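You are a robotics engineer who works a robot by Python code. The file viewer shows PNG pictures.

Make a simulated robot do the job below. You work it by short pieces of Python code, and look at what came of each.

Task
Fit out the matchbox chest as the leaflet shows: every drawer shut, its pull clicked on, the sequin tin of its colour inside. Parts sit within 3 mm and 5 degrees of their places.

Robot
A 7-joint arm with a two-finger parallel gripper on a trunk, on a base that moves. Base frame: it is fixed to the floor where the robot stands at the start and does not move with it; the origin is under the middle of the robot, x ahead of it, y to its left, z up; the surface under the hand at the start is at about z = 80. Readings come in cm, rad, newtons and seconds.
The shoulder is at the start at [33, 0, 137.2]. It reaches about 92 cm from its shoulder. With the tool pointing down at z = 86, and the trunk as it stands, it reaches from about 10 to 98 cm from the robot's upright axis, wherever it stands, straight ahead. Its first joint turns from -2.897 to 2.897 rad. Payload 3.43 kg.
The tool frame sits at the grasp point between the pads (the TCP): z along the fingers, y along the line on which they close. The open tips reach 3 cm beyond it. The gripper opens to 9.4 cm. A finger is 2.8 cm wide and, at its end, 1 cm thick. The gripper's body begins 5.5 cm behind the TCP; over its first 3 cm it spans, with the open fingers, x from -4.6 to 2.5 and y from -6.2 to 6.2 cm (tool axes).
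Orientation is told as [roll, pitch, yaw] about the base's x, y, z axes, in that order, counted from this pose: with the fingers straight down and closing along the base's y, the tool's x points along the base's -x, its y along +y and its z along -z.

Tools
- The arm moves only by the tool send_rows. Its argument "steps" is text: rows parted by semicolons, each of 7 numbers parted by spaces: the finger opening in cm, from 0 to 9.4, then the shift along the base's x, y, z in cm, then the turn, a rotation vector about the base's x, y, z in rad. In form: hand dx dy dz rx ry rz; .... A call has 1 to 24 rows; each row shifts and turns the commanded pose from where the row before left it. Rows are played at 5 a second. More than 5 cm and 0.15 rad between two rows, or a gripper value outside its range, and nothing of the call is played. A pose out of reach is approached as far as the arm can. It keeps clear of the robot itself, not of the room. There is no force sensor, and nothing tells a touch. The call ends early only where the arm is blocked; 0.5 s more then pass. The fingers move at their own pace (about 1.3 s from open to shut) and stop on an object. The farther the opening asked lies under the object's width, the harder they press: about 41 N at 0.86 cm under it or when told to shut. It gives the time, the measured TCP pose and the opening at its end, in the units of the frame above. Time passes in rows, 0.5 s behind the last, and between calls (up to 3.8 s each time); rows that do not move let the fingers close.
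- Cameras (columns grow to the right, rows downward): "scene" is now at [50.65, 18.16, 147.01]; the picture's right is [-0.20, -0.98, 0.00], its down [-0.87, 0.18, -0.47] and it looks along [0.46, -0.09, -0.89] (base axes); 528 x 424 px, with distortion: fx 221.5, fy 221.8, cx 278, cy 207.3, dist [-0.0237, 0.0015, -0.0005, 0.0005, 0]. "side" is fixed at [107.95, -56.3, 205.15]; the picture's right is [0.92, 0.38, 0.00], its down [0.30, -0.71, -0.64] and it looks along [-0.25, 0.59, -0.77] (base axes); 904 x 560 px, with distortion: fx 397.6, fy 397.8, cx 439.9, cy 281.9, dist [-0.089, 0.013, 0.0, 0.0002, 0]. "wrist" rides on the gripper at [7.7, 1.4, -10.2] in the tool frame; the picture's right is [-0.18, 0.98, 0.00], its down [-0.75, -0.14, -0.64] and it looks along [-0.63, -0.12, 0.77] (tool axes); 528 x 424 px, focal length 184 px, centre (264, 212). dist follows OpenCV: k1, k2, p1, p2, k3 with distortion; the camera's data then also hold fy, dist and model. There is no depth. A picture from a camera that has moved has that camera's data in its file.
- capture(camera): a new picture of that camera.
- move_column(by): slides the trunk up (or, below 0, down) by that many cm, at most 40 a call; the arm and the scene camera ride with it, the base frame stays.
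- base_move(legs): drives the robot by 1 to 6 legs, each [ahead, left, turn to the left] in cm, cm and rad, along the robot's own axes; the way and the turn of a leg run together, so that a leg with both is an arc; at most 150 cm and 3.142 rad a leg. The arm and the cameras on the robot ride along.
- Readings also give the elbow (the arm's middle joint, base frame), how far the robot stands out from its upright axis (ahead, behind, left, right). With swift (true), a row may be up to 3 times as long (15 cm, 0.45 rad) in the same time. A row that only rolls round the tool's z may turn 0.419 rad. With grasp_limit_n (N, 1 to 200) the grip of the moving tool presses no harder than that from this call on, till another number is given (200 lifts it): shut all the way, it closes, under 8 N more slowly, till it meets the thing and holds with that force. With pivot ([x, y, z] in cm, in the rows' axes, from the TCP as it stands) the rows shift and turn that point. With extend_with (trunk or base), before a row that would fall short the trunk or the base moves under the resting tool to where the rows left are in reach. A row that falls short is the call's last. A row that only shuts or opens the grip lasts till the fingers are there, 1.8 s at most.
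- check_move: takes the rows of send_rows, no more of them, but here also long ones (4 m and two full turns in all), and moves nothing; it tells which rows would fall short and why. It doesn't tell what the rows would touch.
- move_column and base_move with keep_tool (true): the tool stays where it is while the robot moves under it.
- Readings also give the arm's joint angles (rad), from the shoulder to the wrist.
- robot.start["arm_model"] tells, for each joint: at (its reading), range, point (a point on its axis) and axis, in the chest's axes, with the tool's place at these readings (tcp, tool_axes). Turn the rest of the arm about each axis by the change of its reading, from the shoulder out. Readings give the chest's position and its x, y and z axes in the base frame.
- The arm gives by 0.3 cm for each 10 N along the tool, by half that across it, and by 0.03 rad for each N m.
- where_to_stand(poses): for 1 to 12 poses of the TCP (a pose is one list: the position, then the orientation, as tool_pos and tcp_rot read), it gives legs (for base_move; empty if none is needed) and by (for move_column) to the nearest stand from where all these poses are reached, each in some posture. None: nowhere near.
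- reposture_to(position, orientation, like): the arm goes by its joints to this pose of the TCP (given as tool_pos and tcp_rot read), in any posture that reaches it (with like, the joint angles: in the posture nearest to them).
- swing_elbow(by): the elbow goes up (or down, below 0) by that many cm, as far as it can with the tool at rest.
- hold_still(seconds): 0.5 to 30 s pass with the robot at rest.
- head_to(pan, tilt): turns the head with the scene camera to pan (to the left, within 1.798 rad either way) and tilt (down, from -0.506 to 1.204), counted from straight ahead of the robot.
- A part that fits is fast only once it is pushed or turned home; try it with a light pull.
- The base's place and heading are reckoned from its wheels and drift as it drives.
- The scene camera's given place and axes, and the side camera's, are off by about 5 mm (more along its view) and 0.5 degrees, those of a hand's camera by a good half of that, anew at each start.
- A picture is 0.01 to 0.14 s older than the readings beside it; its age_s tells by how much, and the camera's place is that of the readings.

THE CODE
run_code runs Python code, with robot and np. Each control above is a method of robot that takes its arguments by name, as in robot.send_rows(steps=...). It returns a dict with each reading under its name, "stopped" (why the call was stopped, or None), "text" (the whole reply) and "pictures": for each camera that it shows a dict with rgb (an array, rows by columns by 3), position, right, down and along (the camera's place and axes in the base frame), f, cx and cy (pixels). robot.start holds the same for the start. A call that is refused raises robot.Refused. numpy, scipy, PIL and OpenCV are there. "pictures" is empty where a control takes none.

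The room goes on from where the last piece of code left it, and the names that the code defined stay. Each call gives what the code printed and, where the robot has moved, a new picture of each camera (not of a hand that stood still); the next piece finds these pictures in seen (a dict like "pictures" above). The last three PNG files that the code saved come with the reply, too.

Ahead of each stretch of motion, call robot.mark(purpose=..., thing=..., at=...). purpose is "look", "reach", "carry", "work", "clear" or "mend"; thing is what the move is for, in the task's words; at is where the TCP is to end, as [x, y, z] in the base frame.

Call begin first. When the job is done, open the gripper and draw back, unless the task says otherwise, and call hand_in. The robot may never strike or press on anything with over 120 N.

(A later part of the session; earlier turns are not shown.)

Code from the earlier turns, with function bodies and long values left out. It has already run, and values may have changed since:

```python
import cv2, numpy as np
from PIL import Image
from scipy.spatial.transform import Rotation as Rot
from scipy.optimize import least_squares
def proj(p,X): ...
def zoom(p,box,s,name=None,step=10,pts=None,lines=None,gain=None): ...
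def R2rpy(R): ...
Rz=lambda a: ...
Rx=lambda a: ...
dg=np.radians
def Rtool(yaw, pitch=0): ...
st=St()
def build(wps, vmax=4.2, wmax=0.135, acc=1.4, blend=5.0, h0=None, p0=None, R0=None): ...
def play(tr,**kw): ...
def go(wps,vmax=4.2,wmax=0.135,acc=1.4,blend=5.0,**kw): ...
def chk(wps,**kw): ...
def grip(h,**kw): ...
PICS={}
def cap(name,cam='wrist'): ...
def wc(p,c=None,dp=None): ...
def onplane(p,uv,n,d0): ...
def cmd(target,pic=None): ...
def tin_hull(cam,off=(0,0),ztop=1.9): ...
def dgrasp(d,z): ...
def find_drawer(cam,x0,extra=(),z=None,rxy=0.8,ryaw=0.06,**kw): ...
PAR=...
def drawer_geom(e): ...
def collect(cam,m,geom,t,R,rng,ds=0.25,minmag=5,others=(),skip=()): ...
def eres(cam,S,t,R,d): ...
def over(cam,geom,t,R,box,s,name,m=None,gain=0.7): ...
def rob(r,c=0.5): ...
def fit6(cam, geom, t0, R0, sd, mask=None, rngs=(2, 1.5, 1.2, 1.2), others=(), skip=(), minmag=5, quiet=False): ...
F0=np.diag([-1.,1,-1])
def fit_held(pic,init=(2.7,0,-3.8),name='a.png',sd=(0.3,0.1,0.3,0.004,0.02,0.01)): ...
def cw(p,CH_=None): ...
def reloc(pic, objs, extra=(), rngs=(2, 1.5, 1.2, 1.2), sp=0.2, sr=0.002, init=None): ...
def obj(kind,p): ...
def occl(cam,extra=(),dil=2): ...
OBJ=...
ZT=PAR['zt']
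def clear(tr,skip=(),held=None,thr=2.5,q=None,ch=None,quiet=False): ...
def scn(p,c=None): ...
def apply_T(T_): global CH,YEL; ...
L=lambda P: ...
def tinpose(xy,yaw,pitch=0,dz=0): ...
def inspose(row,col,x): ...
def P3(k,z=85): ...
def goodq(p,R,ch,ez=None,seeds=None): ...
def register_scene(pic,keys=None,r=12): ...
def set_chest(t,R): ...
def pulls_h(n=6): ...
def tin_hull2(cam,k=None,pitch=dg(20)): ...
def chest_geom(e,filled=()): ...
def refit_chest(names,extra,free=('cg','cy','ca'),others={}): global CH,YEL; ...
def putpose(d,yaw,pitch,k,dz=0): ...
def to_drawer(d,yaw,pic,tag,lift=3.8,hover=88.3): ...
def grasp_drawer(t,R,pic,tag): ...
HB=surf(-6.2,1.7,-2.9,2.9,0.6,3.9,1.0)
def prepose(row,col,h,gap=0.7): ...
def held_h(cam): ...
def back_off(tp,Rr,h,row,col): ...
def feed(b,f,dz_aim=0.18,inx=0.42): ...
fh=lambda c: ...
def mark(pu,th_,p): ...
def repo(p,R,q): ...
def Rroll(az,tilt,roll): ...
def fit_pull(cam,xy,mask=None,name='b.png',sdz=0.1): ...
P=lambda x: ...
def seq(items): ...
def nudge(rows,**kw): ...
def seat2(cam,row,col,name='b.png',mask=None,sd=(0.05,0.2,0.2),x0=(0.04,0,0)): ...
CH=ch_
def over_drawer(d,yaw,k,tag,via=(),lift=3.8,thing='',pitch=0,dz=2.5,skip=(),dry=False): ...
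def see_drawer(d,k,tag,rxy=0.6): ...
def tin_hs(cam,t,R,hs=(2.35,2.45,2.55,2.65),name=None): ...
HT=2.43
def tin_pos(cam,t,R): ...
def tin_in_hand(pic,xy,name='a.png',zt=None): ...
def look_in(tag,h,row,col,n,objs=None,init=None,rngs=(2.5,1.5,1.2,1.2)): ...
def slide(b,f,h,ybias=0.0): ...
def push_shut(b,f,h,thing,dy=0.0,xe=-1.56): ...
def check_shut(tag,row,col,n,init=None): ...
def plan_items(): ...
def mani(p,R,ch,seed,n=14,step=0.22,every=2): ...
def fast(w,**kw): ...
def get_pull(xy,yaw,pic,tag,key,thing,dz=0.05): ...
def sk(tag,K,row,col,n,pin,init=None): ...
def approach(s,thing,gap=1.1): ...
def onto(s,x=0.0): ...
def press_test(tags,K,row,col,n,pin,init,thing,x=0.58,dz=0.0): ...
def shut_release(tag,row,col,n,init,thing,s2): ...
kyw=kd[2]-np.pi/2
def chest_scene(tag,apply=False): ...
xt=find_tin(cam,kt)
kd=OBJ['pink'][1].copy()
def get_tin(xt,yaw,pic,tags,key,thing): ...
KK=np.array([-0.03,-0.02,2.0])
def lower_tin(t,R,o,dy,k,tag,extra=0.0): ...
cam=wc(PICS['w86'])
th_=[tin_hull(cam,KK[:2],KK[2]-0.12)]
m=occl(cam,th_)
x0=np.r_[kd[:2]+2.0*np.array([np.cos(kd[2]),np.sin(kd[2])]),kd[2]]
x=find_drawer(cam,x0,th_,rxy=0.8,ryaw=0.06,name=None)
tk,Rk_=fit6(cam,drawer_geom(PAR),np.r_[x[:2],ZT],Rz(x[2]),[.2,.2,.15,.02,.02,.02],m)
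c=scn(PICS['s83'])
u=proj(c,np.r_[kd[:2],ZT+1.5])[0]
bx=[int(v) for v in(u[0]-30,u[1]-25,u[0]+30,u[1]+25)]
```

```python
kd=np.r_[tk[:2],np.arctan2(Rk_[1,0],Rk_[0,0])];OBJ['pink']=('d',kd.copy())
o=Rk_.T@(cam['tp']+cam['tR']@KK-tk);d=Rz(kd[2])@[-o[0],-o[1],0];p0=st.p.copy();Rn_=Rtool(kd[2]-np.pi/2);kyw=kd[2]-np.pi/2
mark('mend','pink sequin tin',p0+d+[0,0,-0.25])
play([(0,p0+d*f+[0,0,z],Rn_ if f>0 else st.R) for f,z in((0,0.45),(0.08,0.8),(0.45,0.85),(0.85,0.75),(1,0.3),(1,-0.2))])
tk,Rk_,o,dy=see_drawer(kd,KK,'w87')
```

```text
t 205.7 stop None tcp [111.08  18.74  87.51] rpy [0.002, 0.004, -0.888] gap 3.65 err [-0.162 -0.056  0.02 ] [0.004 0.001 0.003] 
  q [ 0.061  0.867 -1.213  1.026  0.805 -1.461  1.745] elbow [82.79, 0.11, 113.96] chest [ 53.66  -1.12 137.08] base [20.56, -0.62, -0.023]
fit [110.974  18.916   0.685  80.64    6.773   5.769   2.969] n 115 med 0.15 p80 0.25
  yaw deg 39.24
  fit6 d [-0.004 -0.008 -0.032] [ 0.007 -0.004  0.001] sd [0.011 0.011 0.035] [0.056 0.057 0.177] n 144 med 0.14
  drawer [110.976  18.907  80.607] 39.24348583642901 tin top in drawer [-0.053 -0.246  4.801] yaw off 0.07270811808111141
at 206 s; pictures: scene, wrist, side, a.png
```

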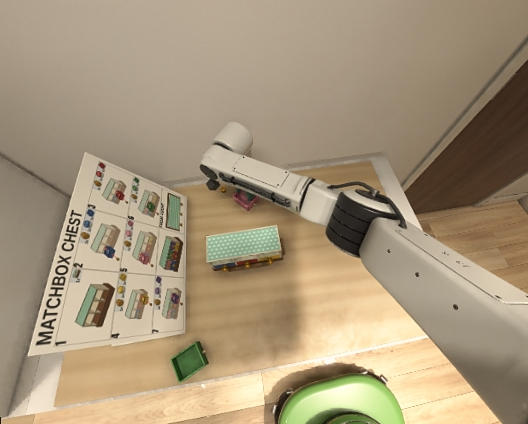

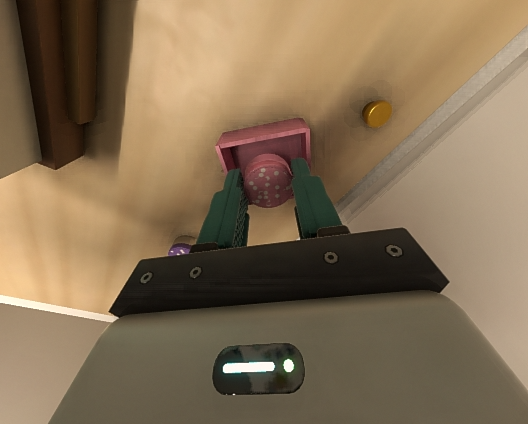

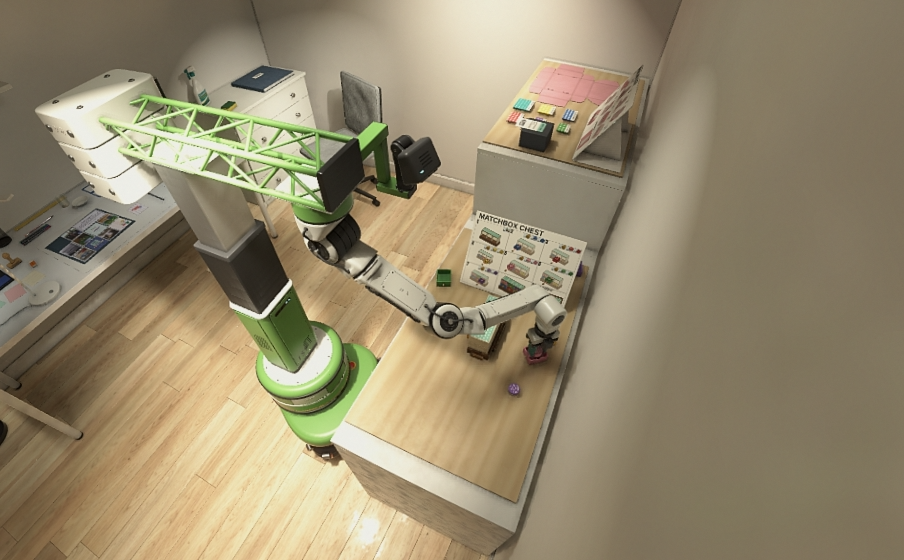

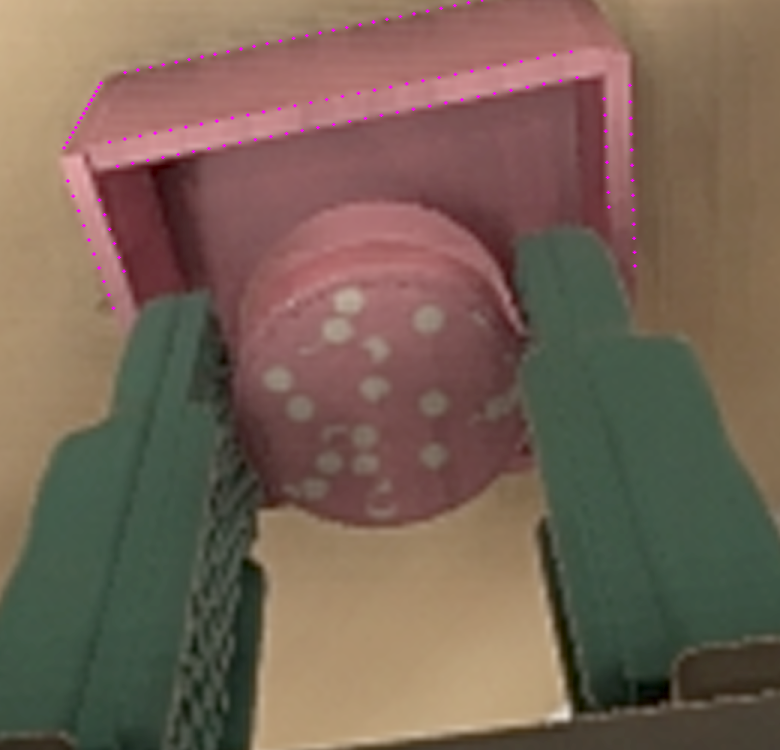

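```python
mark('carry','pink sequin tin',st.p+[0,0,-2.37])
tk,Rk_,o=lower_tin(tk,Rk_,o,dy,KK,'w88',extra=0.02)
```

```text
lower 2.39 shift [-0.115  0.224  0.   ]
t 206.8 stop None tcp [111.06  19.02  85.24] rpy [0.001, 0.001, -0.886] gap 3.65 err [-0.067 -0.     0.141] [ 0.001 -0.     0.004] 
  q [ 0.017  0.86  -1.213  0.939  0.806 -1.396  1.724] elbow [82.65, 1.33, 114.02] chest [ 53.66  -1.12 137.08] base [20.57, -0.62, -0.023]
  fit6 d [ 0.05  -0.132  0.042] [-0.001 -0.007 -0.2  ] sd [0.011 0.011 0.02 ] [0.055 0.057 0.182] n 146 med 0.18
  tin top in drawer (by grip) [0.024 0.158 2.543]
  tin in drawer [-0.009 -0.016] 0.21
at 207 s; pictures: scene, wrist, side, a.png
```

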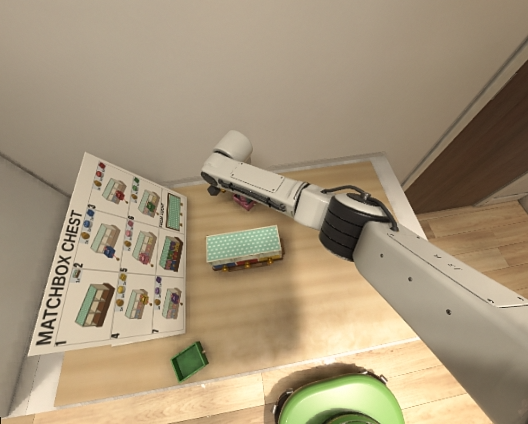

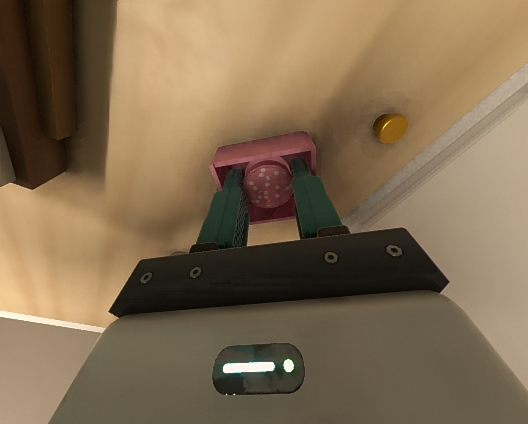

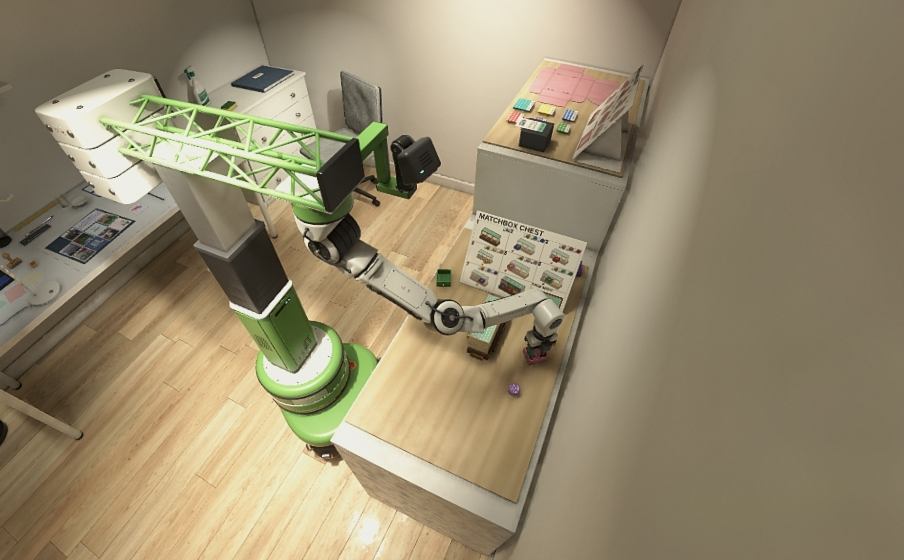

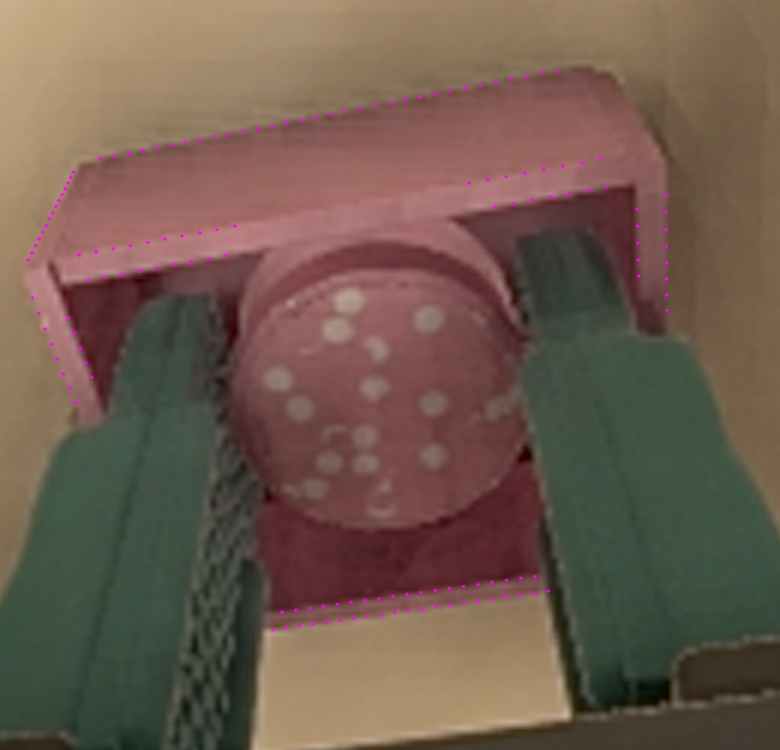

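```python
kd=np.r_[tk[:2],np.arctan2(Rk_[1,0],Rk_[0,0])];OBJ['pink']=('d',kd.copy())
w=[(st.p+[0,0,3.4],st.R,4.05,1.0),(dgrasp(kd,88.2),Rtool(kd[2]),7.4),(dgrasp(kd,84.5),Rtool(kd[2]),6.7,0)];chk(w,acc=1.2);clear(build(w),thr=4)
mark('clear','pink sequin tin',st.p+[0,0,3.4])
grip(4.05);cap('w89')
mark('reach','pink drawer',dgrasp(kd,84.5))
tk,Rk_=to_drawer(kd,kd[2],PICS['w89'],'w90',lift=3.4,hover=88.2)
print(tk,np.degrees(np.arctan2(Rk_[1,0],Rk_[0,0])))
```

```text
17 rows; every row is in reach
  my ik [ 0.19  0.92 -1.51  1.1   0.95 -1.34  0.28] 0.0 elbow [ 83.  -3. 115.] lowest 114
  rows 16 ik err 0.0 margin 0.52 q [ 0.19  0.92 -1.51  1.1   0.95 -1.34  0.28] elbow [ 83.  -3. 115.] | near: fing-pink -0.8@0, fing-table 0.9@15, cam-chest 3.3@15, arm-wall 6.6@1
t 207.4 stop None tcp [111.02  18.95  85.16] rpy [0.002, 0.004, -0.888] gap 4.06 err [-0.107 -0.07   0.061] [0.004 0.001 0.002] 
  q [ 0.017  0.86  -1.213  0.937  0.806 -1.395  1.723] elbow [82.65, 1.33, 114.02] chest [ 53.66  -1.12 137.08] base [20.57, -0.62, -0.023]
t 211.6 stop None tcp [109.11  17.14  88.14] rpy [0.002, -0.002, 0.686] gap 7.34 err [-0.154 -0.174 -0.06 ] [ 0.003 -0.     0.005] 
  q [ 0.237  0.962 -1.538  1.239  0.983 -1.408  0.335] elbow [83.95, -5.14, 116.13] chest [ 53.66  -1.13 137.09] base [20.57, -0.62, -0.023]
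fit [111.112  18.926   0.685  80.639   6.773   5.769   2.969] n 223 med 0.22 p80 0.48
  yaw deg 39.25
  fit6 d [ 0.055 -0.01  -0.125] [-0.003  0.029  0.079] sd [0.014 0.007 0.023] [0.057 0.055 0.164] n 276 med 0.15
  tin in drawer [0.032 0.034] 0.18
[111.161  18.953  80.515] 39.33348217412627
at 212 s; pictures: scene, wrist, side, a.png
```

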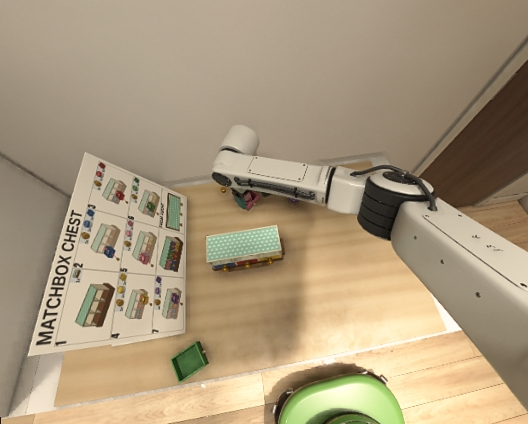

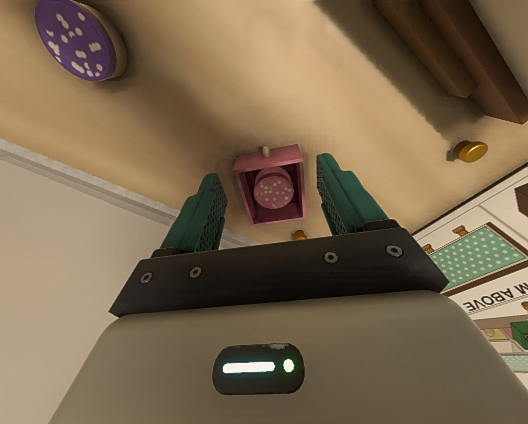

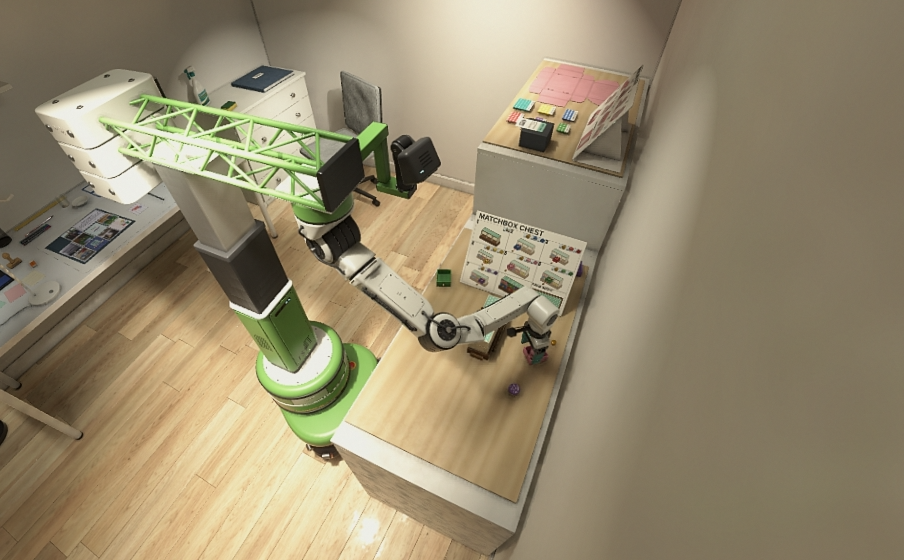

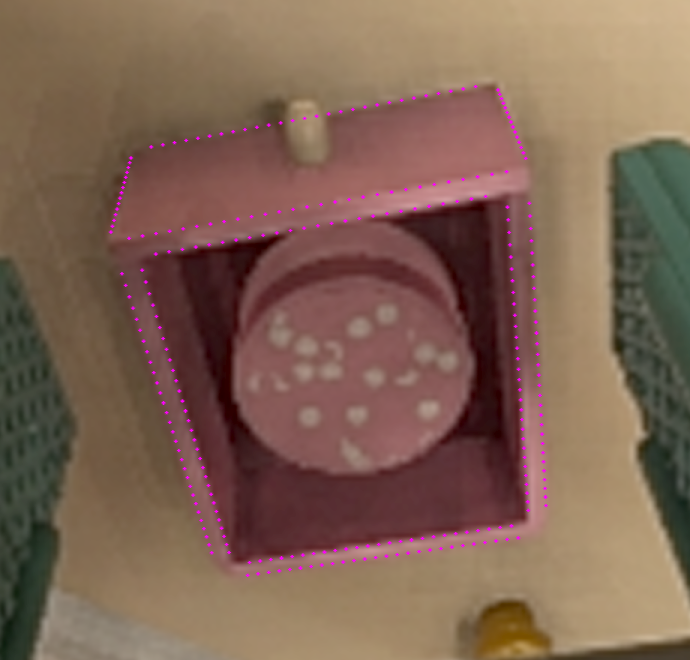

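```python
hk=grasp_drawer(tk,Rk_,PICS['w90'],'w91');OBJ.pop('pink')
def held_tin_pos(tag,h):
    cam=wc(PICS[tag]);Ru=cam['tR']@F0;return tin_pos(cam,cam['tp']+Ru@h[0],Ru@h[1])
held_tin_pos('w91',hk)
pp,Rp=prepose(1,0,hk[0],gap=0.8);pp=pp+[0,0,0.08];print(pp,st.p)
w=[(st.p+[0,0,6],st.R,0,3),([104.5,19,98.3],Rtool(dg(30)),0,5),(np.r_[pp[:2]+[-1.8,-0.3],98.3],Rp,0,4),(pp+[-1.5,0,0.8],Rp,0,1.2),(pp,Rp,0)]
tr=build(w,vmax=3.6,acc=1.0);clear(tr,held=HB,thr=4);chk(w+[(*inspose(1,0,-1.6),0,0)],acc=1.0)
```

```text
t 213.0 stop None tcp [109.21  17.51  84.42] rpy [0.006, 0.003, 0.685] gap 7.24 err [-0.18   0.004 -0.088] [0.003 0.006 0.003] 
  q [ 0.171  0.93  -1.534  1.1    0.976 -1.323  0.288] elbow [83.56, -3.16, 115.12] chest [ 53.66  -1.12 137.09] base [20.57, -0.62, -0.023]
  fit6 d [-0.08  -0.05   0.115] [-0.035  0.091  0.051] sd [0.016 0.011 0.023] [0.207 0.227 0.173] n 202 med 0.14
  held [ 2.47  -0.05  -3.735] [-0.035  0.091  0.051] back bottom [ 5.856 -0.046 -3.74 ] front bottom [-0.917 -0.053 -3.729]
t 214.0 stop None tcp [109.37  17.57  84.64] rpy [0.004, 0.003, 0.685] gap 5.74 err [-0.02   0.064  0.132] [0.001 0.005 0.003] 
  q [ 0.171  0.932 -1.532  1.1    0.976 -1.326  0.288] elbow [83.56, -3.16, 115.12] chest [ 53.84  -1.06 137.09] base [20.56, -0.62, -0.023]
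  fit6 d [ 0.085 -0.029 -0.14 ] [0.009 0.076 0.046] sd [0.021 0.012 0.029] [0.216 0.24  0.226] n 149 med 0.17
  held [ 2.504 -0.029 -3.874] [0.009 0.076 0.046] back bottom [ 5.891 -0.026 -3.879] front bottom [-0.882 -0.032 -3.87 ]
  tin in drawer [-0.013  0.03 ] 0.17
[82.433 28.267 91.405] [109.39   17.506  84.508]
  rows 17 ik err 0.0 margin 0.21 q [ 0.33  0.73 -1.81  2.01  0.72 -1.75  1.75] elbow [ 78.  -5. 109.] | near: held-chest 0.5@16, held-table 0.6@0, fing-table 1.5@0, held-E 3.2@0, cam-chest 3.9@0, held-plinth 4.0@16
17 rows; every row is in reach
  my ik [ 0.31  0.75 -1.7   1.89  0.75 -1.72  1.63] 0.0 elbow [ 79.  -5. 110.] lowest 109
at 214 s; pictures: scene, wrist, side, b.png
```

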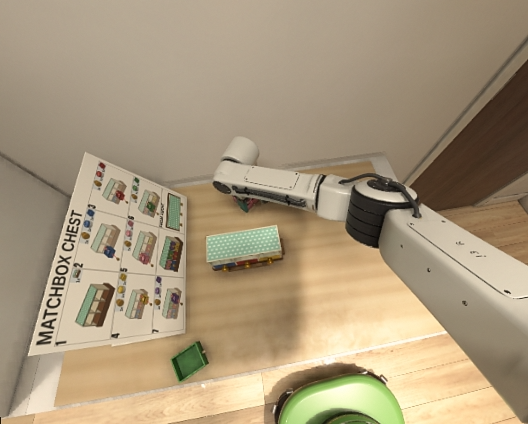

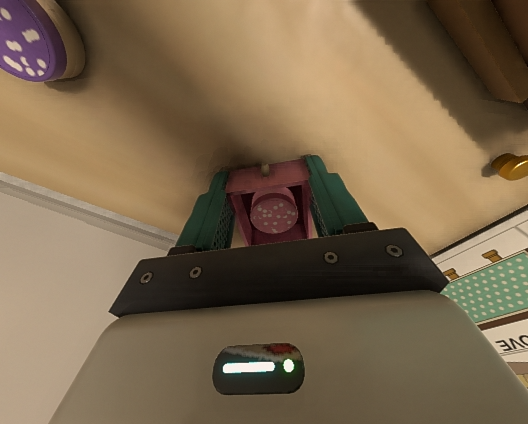

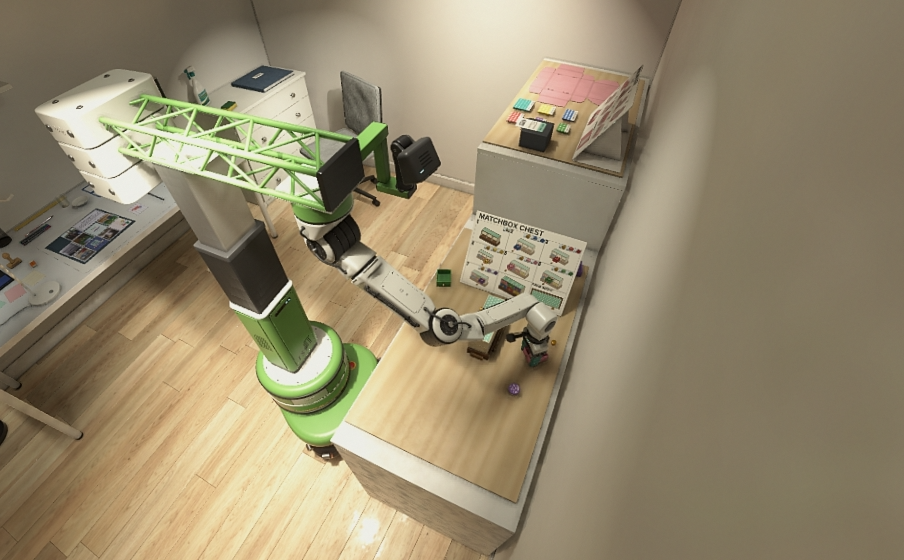

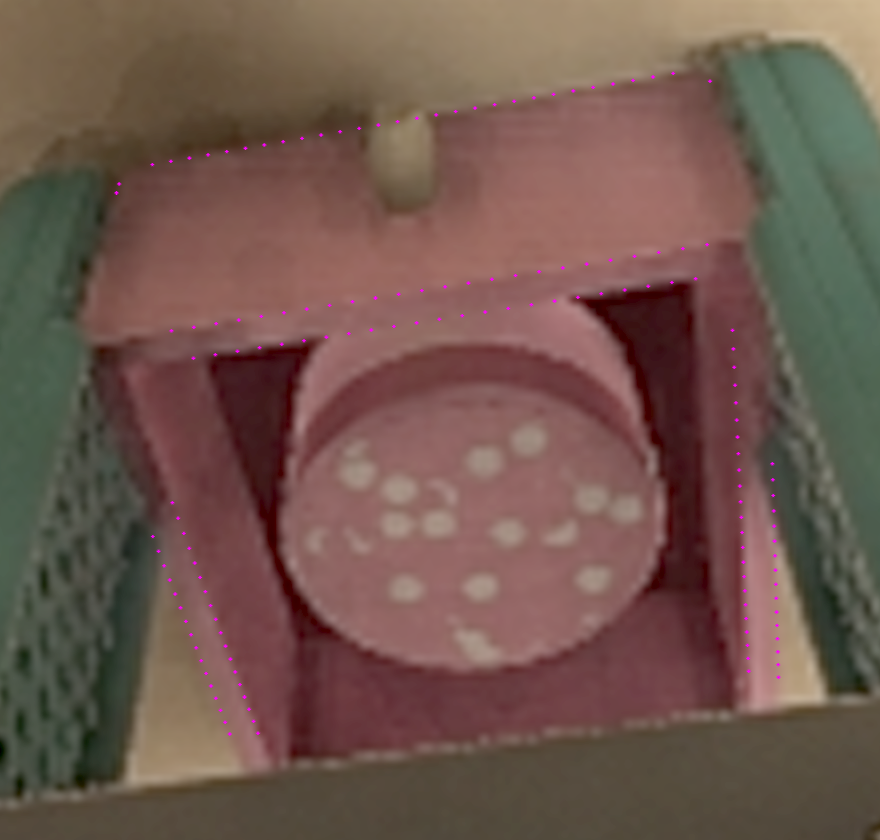

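```python
mark('carry','pink drawer',inspose(1,0,-1.75)[0])
play(tr)
cap('w92');hk=fit_held(PICS['w92'],hk[0],name='b.png');held_tin_pos('w92',hk)
def look_in(tag,h,row,col,n,objs=None,init=None,rngs=(2.5,1.5,1.2,1.2)):
    tp,Rr=reloc(PICS[tag],objs or [obj('c',CH)],lambda c:held_h(c)+pulls_h(n),init=init,rngs=rngs)
    cam=wc(PICS[tag]);over(cam,chest_geom(PAR),np.r_[CH[:2],ZT],Rz(CH[2]),(60,140,480,320),2.6,'a.png',occl(cam,held_h(cam)))
    return back_off(tp,Rr,h,row,col)
b,f=look_in('w92',hk,1,0,3)
```

```text
t 217.7 stop None tcp [82.4  28.   91.13] rpy [0.001, 0.004, -0.044] gap 5.74 err [-0.033 -0.267 -0.275] [0.001 0.004 0.006] 
  q [ 0.286  0.88  -1.894  2.019  0.824 -1.625  1.852] elbow [81.24, -6.1, 112.52] chest [ 53.76  -1.09 137.09] base [20.56, -0.62, -0.023]
  fit6 d [-0.014  0.002 -0.004] [-0.014  0.329 -0.048] sd [0.021 0.012 0.03 ] [0.217 0.238 0.227] n 146 med 0.16
  held [ 2.49  -0.027 -3.878] [-0.014  0.329 -0.048] back bottom [ 5.877 -0.029 -3.898] front bottom [-0.896 -0.024 -3.859]
  tin in drawer [0.042 0.018] 0.21
  reloc [ 0.111  0.031 -0.006] [-0.027  0.009  0.037] sd [0.064 0.077 0.07 ] [(130, 0.17)]
  tcp in chest [-6.618  6.153 10.542] rpy [0.073 0.328 0.385]
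  back [-0.764 -0.128 -0.01 ] front [-7.536 -0.168  0.068]
at 218 s; pictures: scene, wrist, side, b.png, a.png
```

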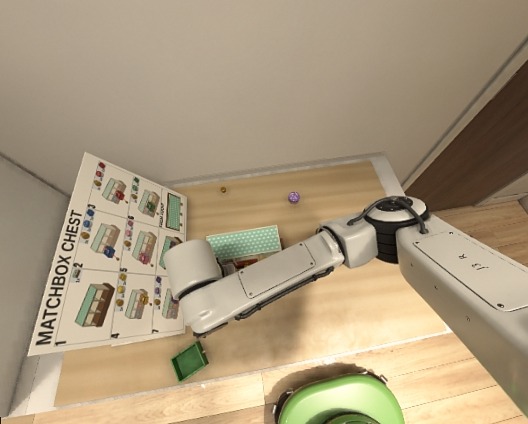

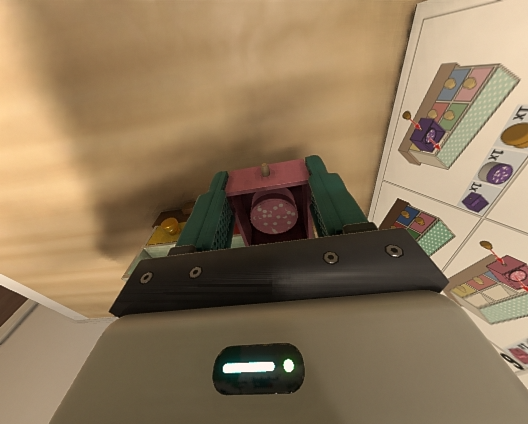

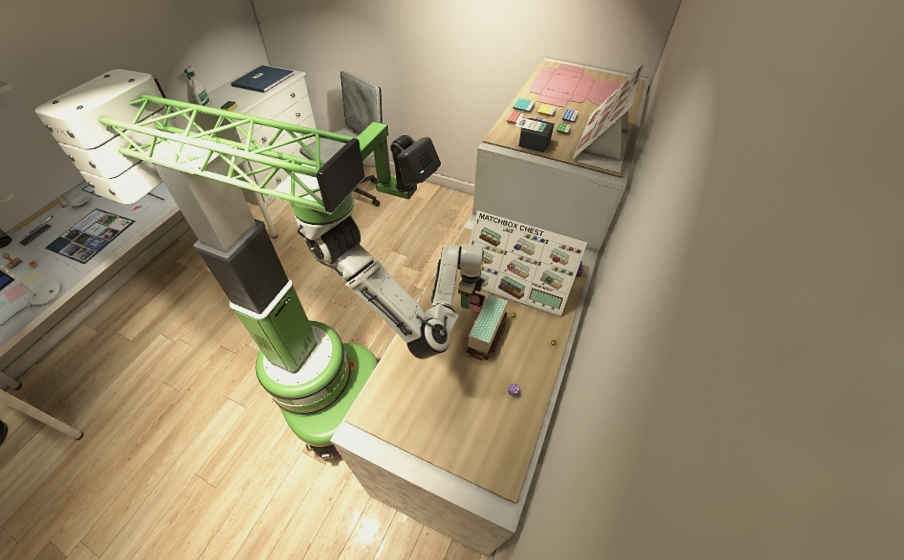

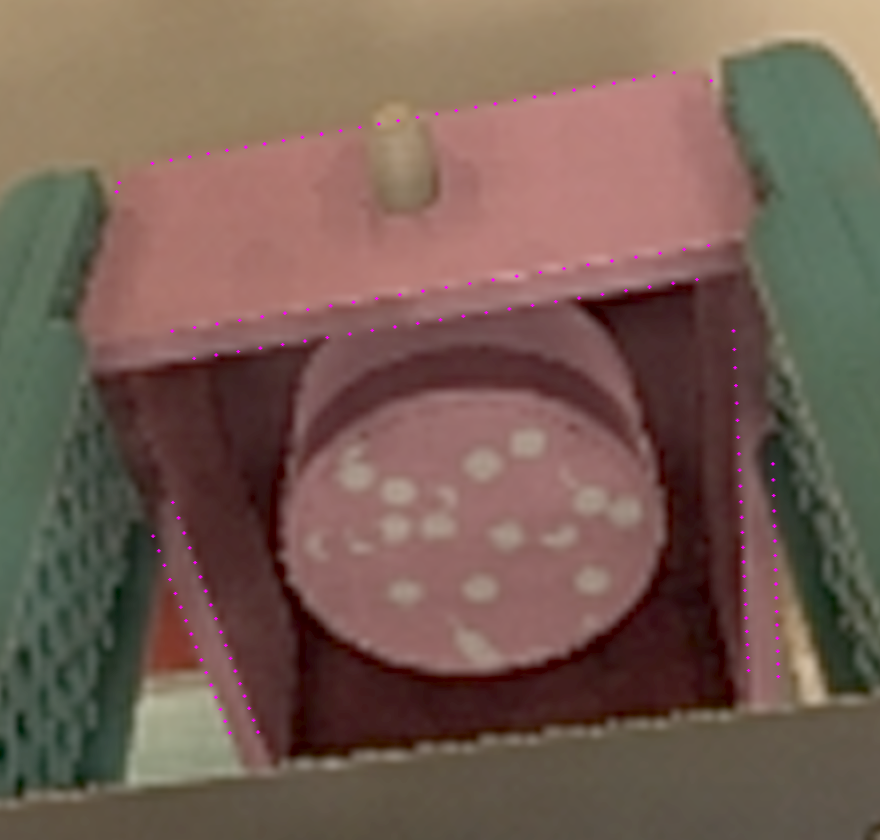

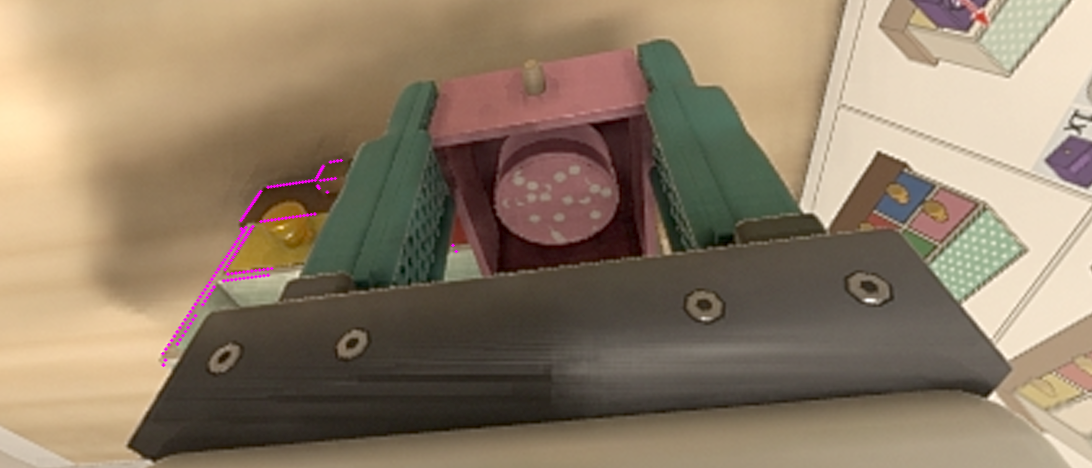

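```python
cam=wc(PICS['w92'])
over(cam,chest_geom(PAR),np.r_[CH[:2],ZT],Rz(CH[2]),(220,200,330,255),10,'a.png',np.zeros((424,528),bool),gain=0.7)
zoom(cam,(220,200,330,255),10,'b.png',gain=0.7,step=10)
over(cam,chest_geom(PAR),np.r_[CH[:2],ZT],Rz(CH[2]),(110,190,210,290),9,'c.png',np.zeros((424,528),bool),gain=0.6)
```

```text
at 218 s; pictures: a.png, b.png, c.png
```

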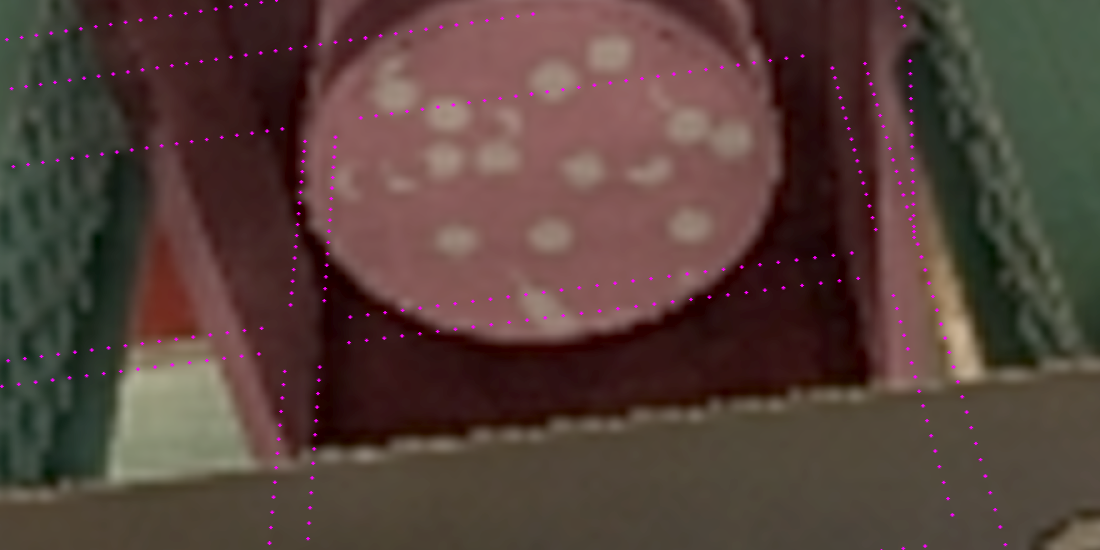

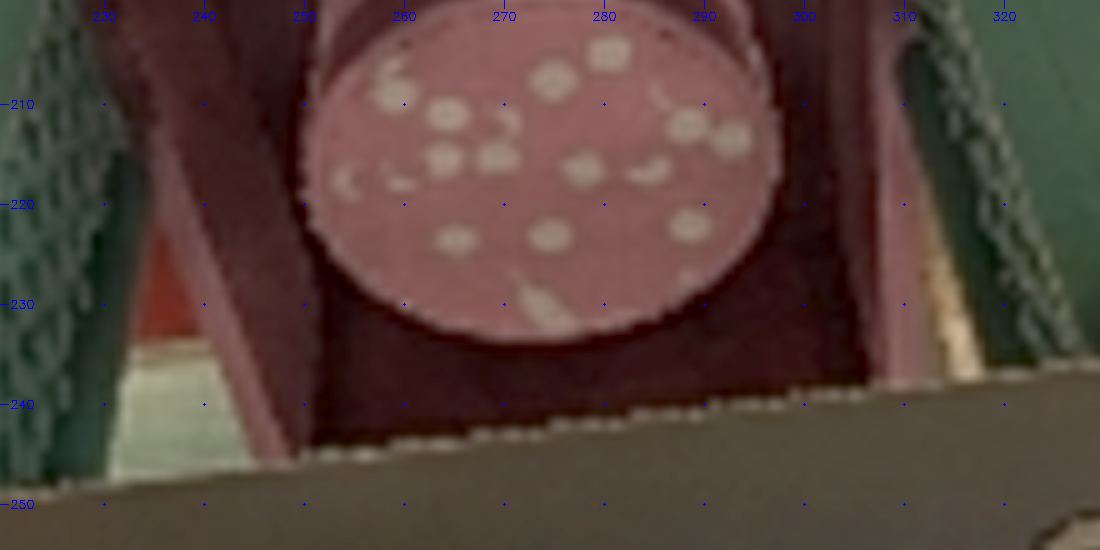

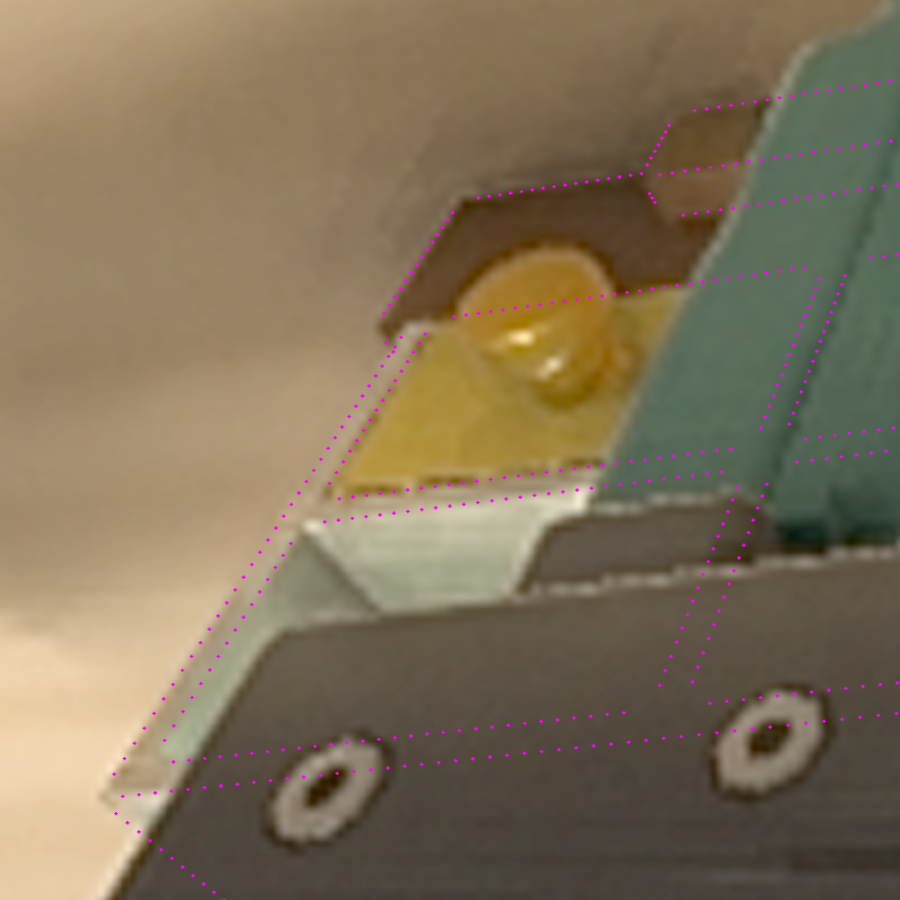

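```python
def reloc2(pic,h,n,polys=(),rngs=(1.5,1.2,1.2),sp=0.2,sr=0.002,init=None,wt=1.5,ds=0.1):
    # chest fit with extra, hand-picked open windows in the mask
    x=np.array(pic.get('dp',np.zeros(6)) if init is None else init,float);sd=np.r_[[sp]*3,[sr]*3];g,t,R=obj('c',CH)
    m2=np.ones((424,528),np.uint8)
    for P_ in polys: cv2.fillPoly(m2,[np.array(P_,np.int32)],0)
    for rng in rngs:
        cam=wc(pic,dp=x);m=occl(cam,held_h(cam)+pulls_h(n));d1=collect(cam,m,g,t,R,rng,ds=0.2);d2=collect(cam,m2>0,g,t,R,rng,ds=ds)
        s=least_squares(lambda v:np.r_[rob(eres(wc(pic,dp=v),g[0],t,R,d1))/0.7,(rob(eres(wc(pic,dp=v),g[0],t,R,d2))/0.7*wt if len(d2[0]) else []),v/sd],x,x_scale=sd);x=s.x
    pic['dp']=x;cam=wc(pic);cov=np.sqrt(np.diag(np.linalg.inv(s.jac.T@s.jac)))
    print('  reloc2',x[:3],np.degrees(x[3:]),'sd',cov[:3],len(d1[0]),np.median(np.abs(eres(cam,g[0],t,R,d1))).round(2),'win',np.round(eres(cam,g[0],t,R,d2),1) if len(d2[0]) else None)
    Rk=Rz(CH[2]);tp=Rk.T@(cam['tp']-np.r_[CH[:2],ZT]);Rr=Rk.T@cam['tR'];print('  tcp in chest',tp,'rpy',np.degrees(R2rpy(Rr)));return tp,Rr
tp,Rr=reloc2(PICS['w92'],hk,3,[[(312,229),(314,229),(316,236),(313,236)],[(233,235),(239,235),(239,238),(233,238)]])
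b,f=back_off(tp,Rr,hk,1,0);cam=wc(PICS['w92'])
over(cam,chest_geom(PAR),np.r_[CH[:2],ZT],Rz(CH[2]),(220,200,330,255),10,'a.png',np.zeros((424,528),bool),gain=0.7)
over(cam,chest_geom(PAR),np.r_[CH[:2],ZT],Rz(CH[2]),(110,190,210,290),9,'c.png',np.zeros((424,528),bool),gain=0.6)
```

```text
reloc2 [ 0.119  0.017 -0.024] [-0.039  0.01   0.047] sd [0.028 0.022 0.033] 129 0.17 win [-0.2 -0.2 -0.2  0.2  0.2  0.2  0.1  0.1  0.1  0.2  0.1  0.  -0.  -0.   0.1  0.  -0.  -0.1 -0.2 -0.2]
  tcp in chest [-6.609  6.139 10.523] rpy [0.061 0.328 0.394]
  back [-0.755 -0.141 -0.029] front [-7.528 -0.182  0.049]
at 218 s; pictures: a.png, c.png
```

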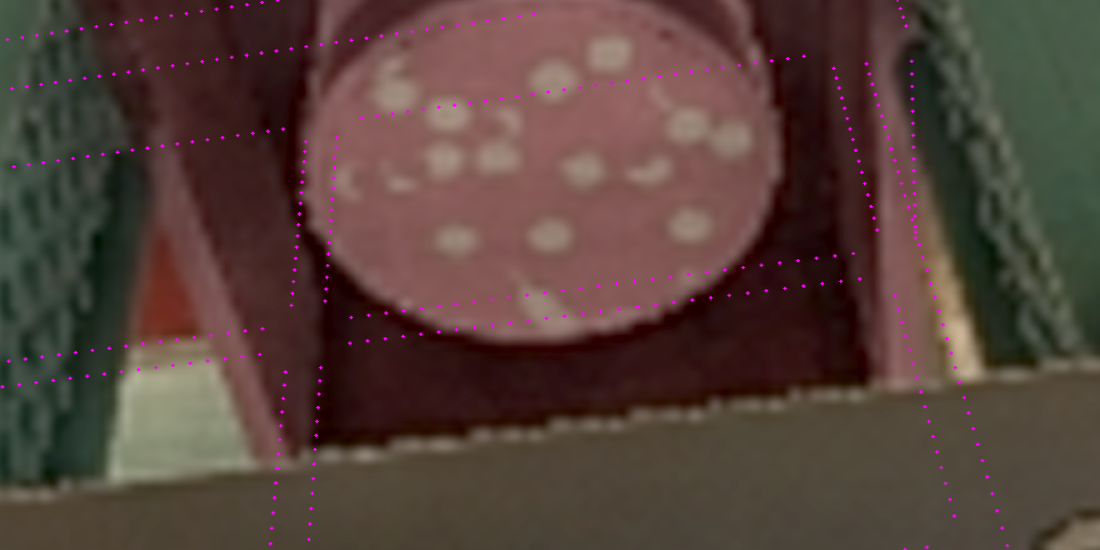

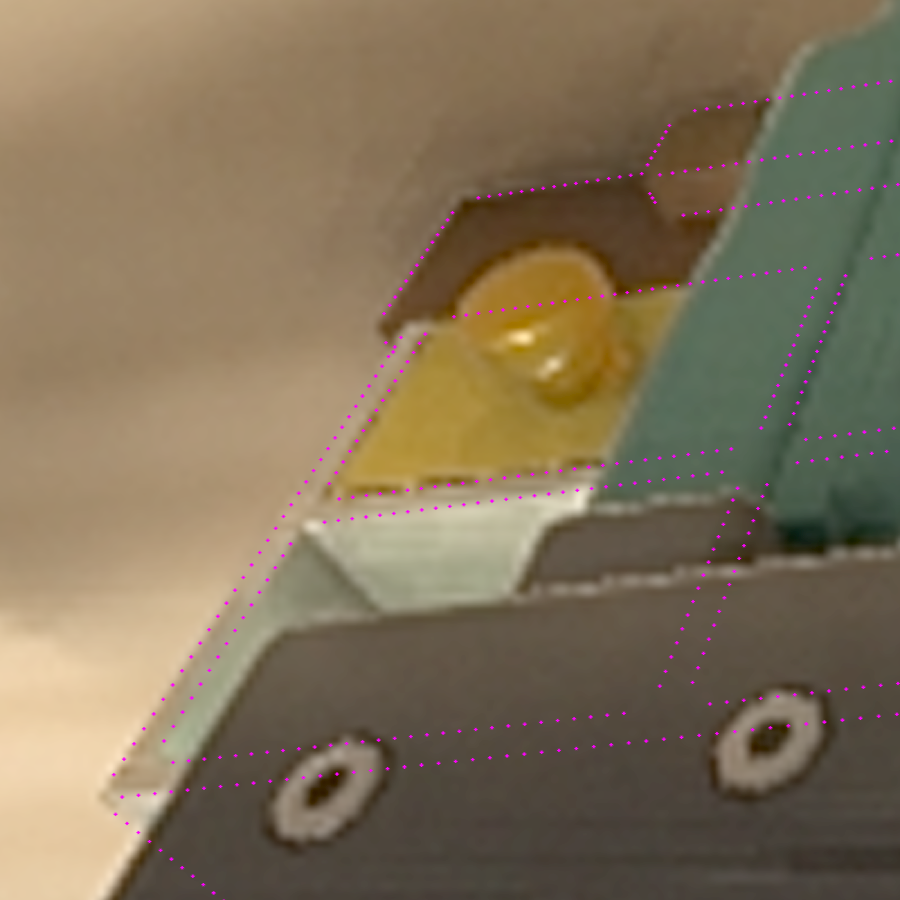

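```python
feed(b,f,dz_aim=0.16)
cap('w93');h2=fit_held(PICS['w93'],hk[0],name=None);b,f=look_in('w93',h2,1,0,3,init=PICS['w92']['dp'])
cam=wc(PICS['w93']);over(cam,chest_geom(PAR),np.r_[CH[:2],ZT],Rz(CH[2]),(220,200,330,255),10,'b.png',np.zeros((424,528),bool),gain=0.7)
```

```text
dy 0.177 dz 0.189 yaw -0.35
t 218.9 stop None tcp [83.49 28.38 91.49] rpy [0.002, 0.005, -0.053] gap 5.74 err [-0.126 -0.005 -0.104] [0.002 0.005 0.003] 
  q [ 0.278  0.885 -1.868  1.997  0.838 -1.623  1.836] elbow [81.68, -5.85, 112.86] chest [ 53.76  -1.09 137.1 ] base [20.57, -0.62, -0.023]
  fit6 d [-0.049  0.002  0.007] [-0.005  0.273 -0.081] sd [0.021 0.012 0.03 ] [0.217 0.237 0.225] n 148 med 0.15
  held [ 2.491 -0.025 -3.872] [-0.005  0.273 -0.081] back bottom [ 5.877 -0.029 -3.888] front bottom [-0.896 -0.02  -3.856]
  reloc [ 0.098 -0.054  0.012] [-0.023 -0.023  0.039] sd [0.048 0.065 0.051] [(182, 0.19)]
  tcp in chest [-5.619  6.458 10.813] rpy [ 0.082  0.323 -0.006]
  back [0.236 0.138 0.271] front [-6.536  0.148  0.341]
at 219 s; pictures: scene, wrist, side, a.png, b.png
```

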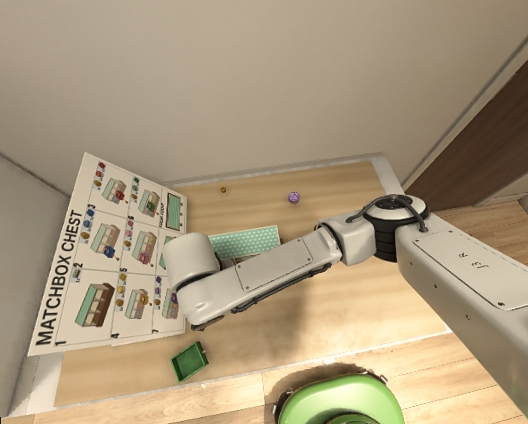

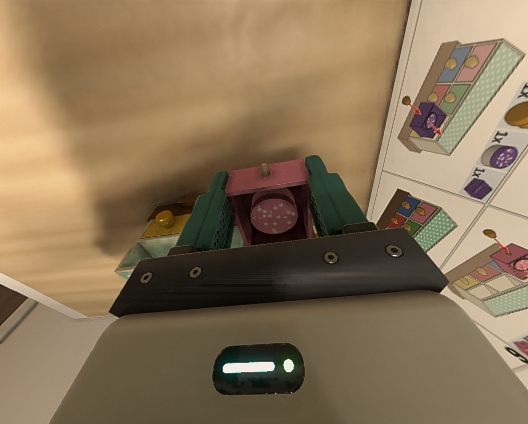

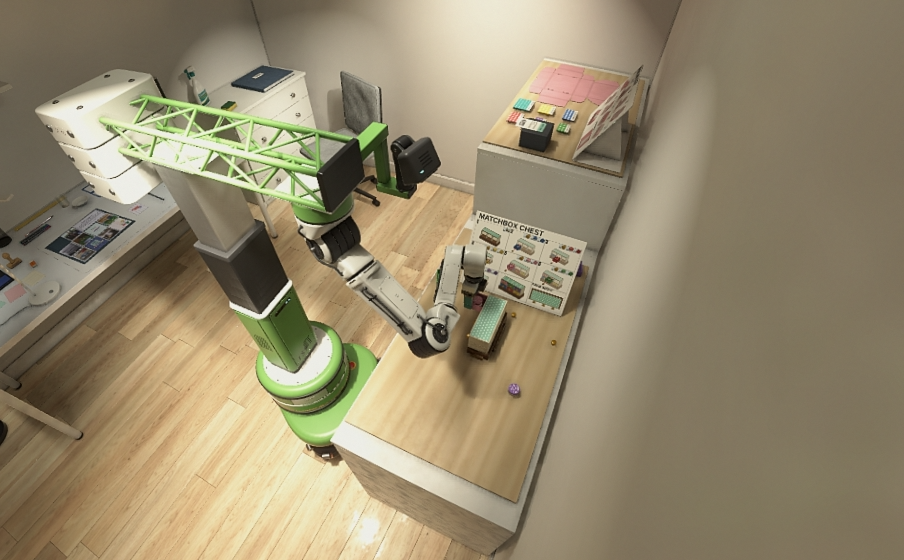

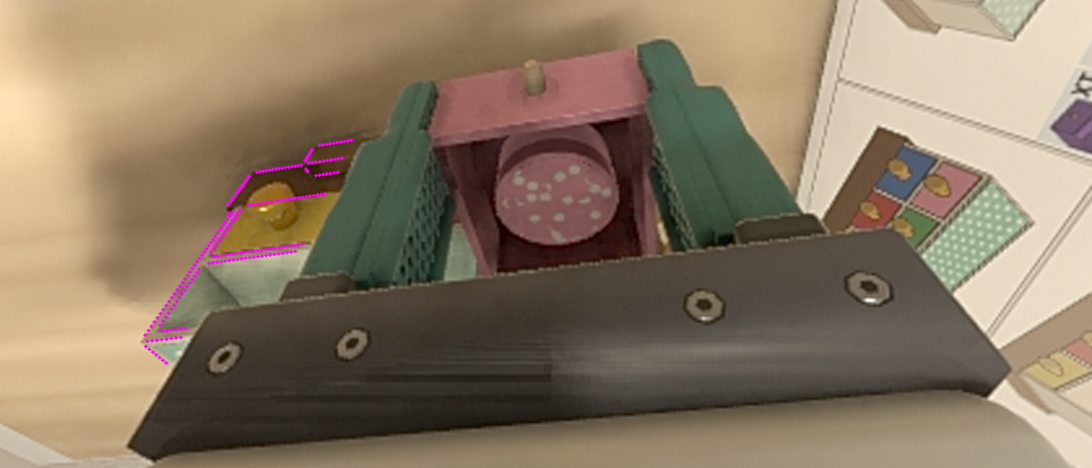

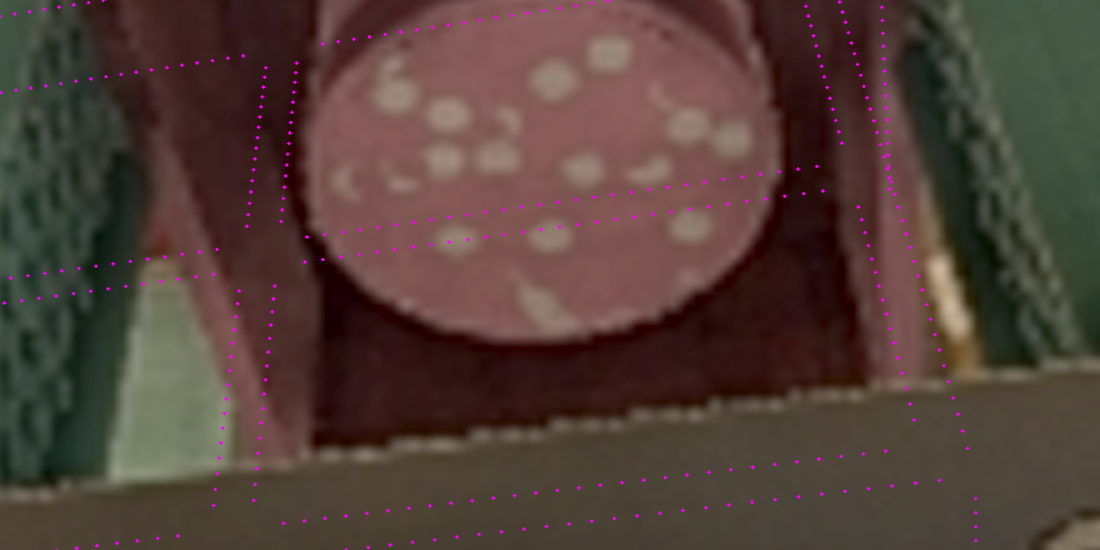

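```python
tp,Rr=reloc2(PICS['w93'],h2,3,[[(311,227),(314,227),(315,235),(312,235)],[(234,226),(237,226),(237,228),(234,228)],[(241,240),(244,240),(243,245),(241,245)]])
b,f=back_off(tp,Rr,h2,1,0);cam=wc(PICS['w93'])
zoom(cam,(225,215,325,255),11,'a.png',gain=0.7,step=5)
# hand motion between the two pictures, from the leaflet
def flow(a,b,mask):
    g=[cv2.cvtColor(PICS[n]['rgb'],cv2.COLOR_RGB2GRAY) for n in(a,b)];p=cv2.goodFeaturesToTrack(g[0],400,0.02,4,mask=mask.astype(np.uint8))
    q,ok,er=cv2.calcOpticalFlowPyrLK(g[0],g[1],p,None,winSize=(13,13),maxLevel=2);p2,ok2,_=cv2.calcOpticalFlowPyrLK(g[1],g[0],q,None,winSize=(13,13),maxLevel=2)
    k=(ok.ravel()>0)&(ok2.ravel()>0)&(np.linalg.norm((p-p2)[:,0],axis=1)<0.15);return p[k,0],q[k,0]
a_=np.arctan2(15.9,27.1);nL=Rz(CH[2])@Rx(-a_)@[0,1,0.];dL=nL@cw([5.4,26.15,13.55])-0.3
def leaf_motion(a,b,mask):
    p,q=flow(a,b,mask);c0=wc(PICS[a]);X=np.array([onplane(c0,u,nL,dL) for u in p])
    s=least_squares(lambda v:np.r_[(proj(wc(PICS[b],dp=v),X)-q).ravel()/0.3,v[3:]/0.002],PICS[a]['dp'],loss='soft_l1');cov=np.sqrt(np.diag(np.linalg.inv(s.jac.T@s.jac)))
    print('  leaflet',len(p),np.median(np.abs(s.fun[:-3]))*0.3,s.x[:3],np.degrees(s.x[3:]),cov[:3]);cam=wc(PICS[b],dp=s.x);Rk=Rz(CH[2]);return Rk.T@(cam['tp']-np.r_[CH[:2],ZT]),Rk.T@cam['tR']
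mk=np.zeros((424,528),np.uint8);cv2.fillPoly(mk,[np.array([[425,10],[520,30],[520,345],[460,275],[415,215],[385,215]])],1)
tpL,RrL=leaf_motion('w92','w93',mk);print(tpL);back_off(tpL,RrL,h2,1,0);
```

```text
reloc2 [ 0.169 -0.156 -0.045] [0.018 0.032 0.029] sd [0.025 0.015 0.031] 178 0.19 win [-0.2 -0.2 -0.1 -0.   0.   0.1  0.2  0.2  0.1  0.  -0.1 -0.1 -0.4 -0.  -0.1 -0.   0.  -0.  -0.  -0.   0.1  0.1  0.2  0.1  0.1]
  tcp in chest [-5.543  6.359 10.756] rpy [ 0.121  0.379 -0.017]
  back [0.309 0.041 0.209] front [-6.464  0.052  0.286]
  leaflet 200 0.1136579808025715 [ 0.181 -0.139 -0.078] [ 0.003 -0.026 -0.034] [0.015 0.011 0.019]
[-5.532  6.377 10.723]
  back [0.324 0.052 0.181] front [-6.449  0.071  0.252]
at 219 s; pictures: a.png
```

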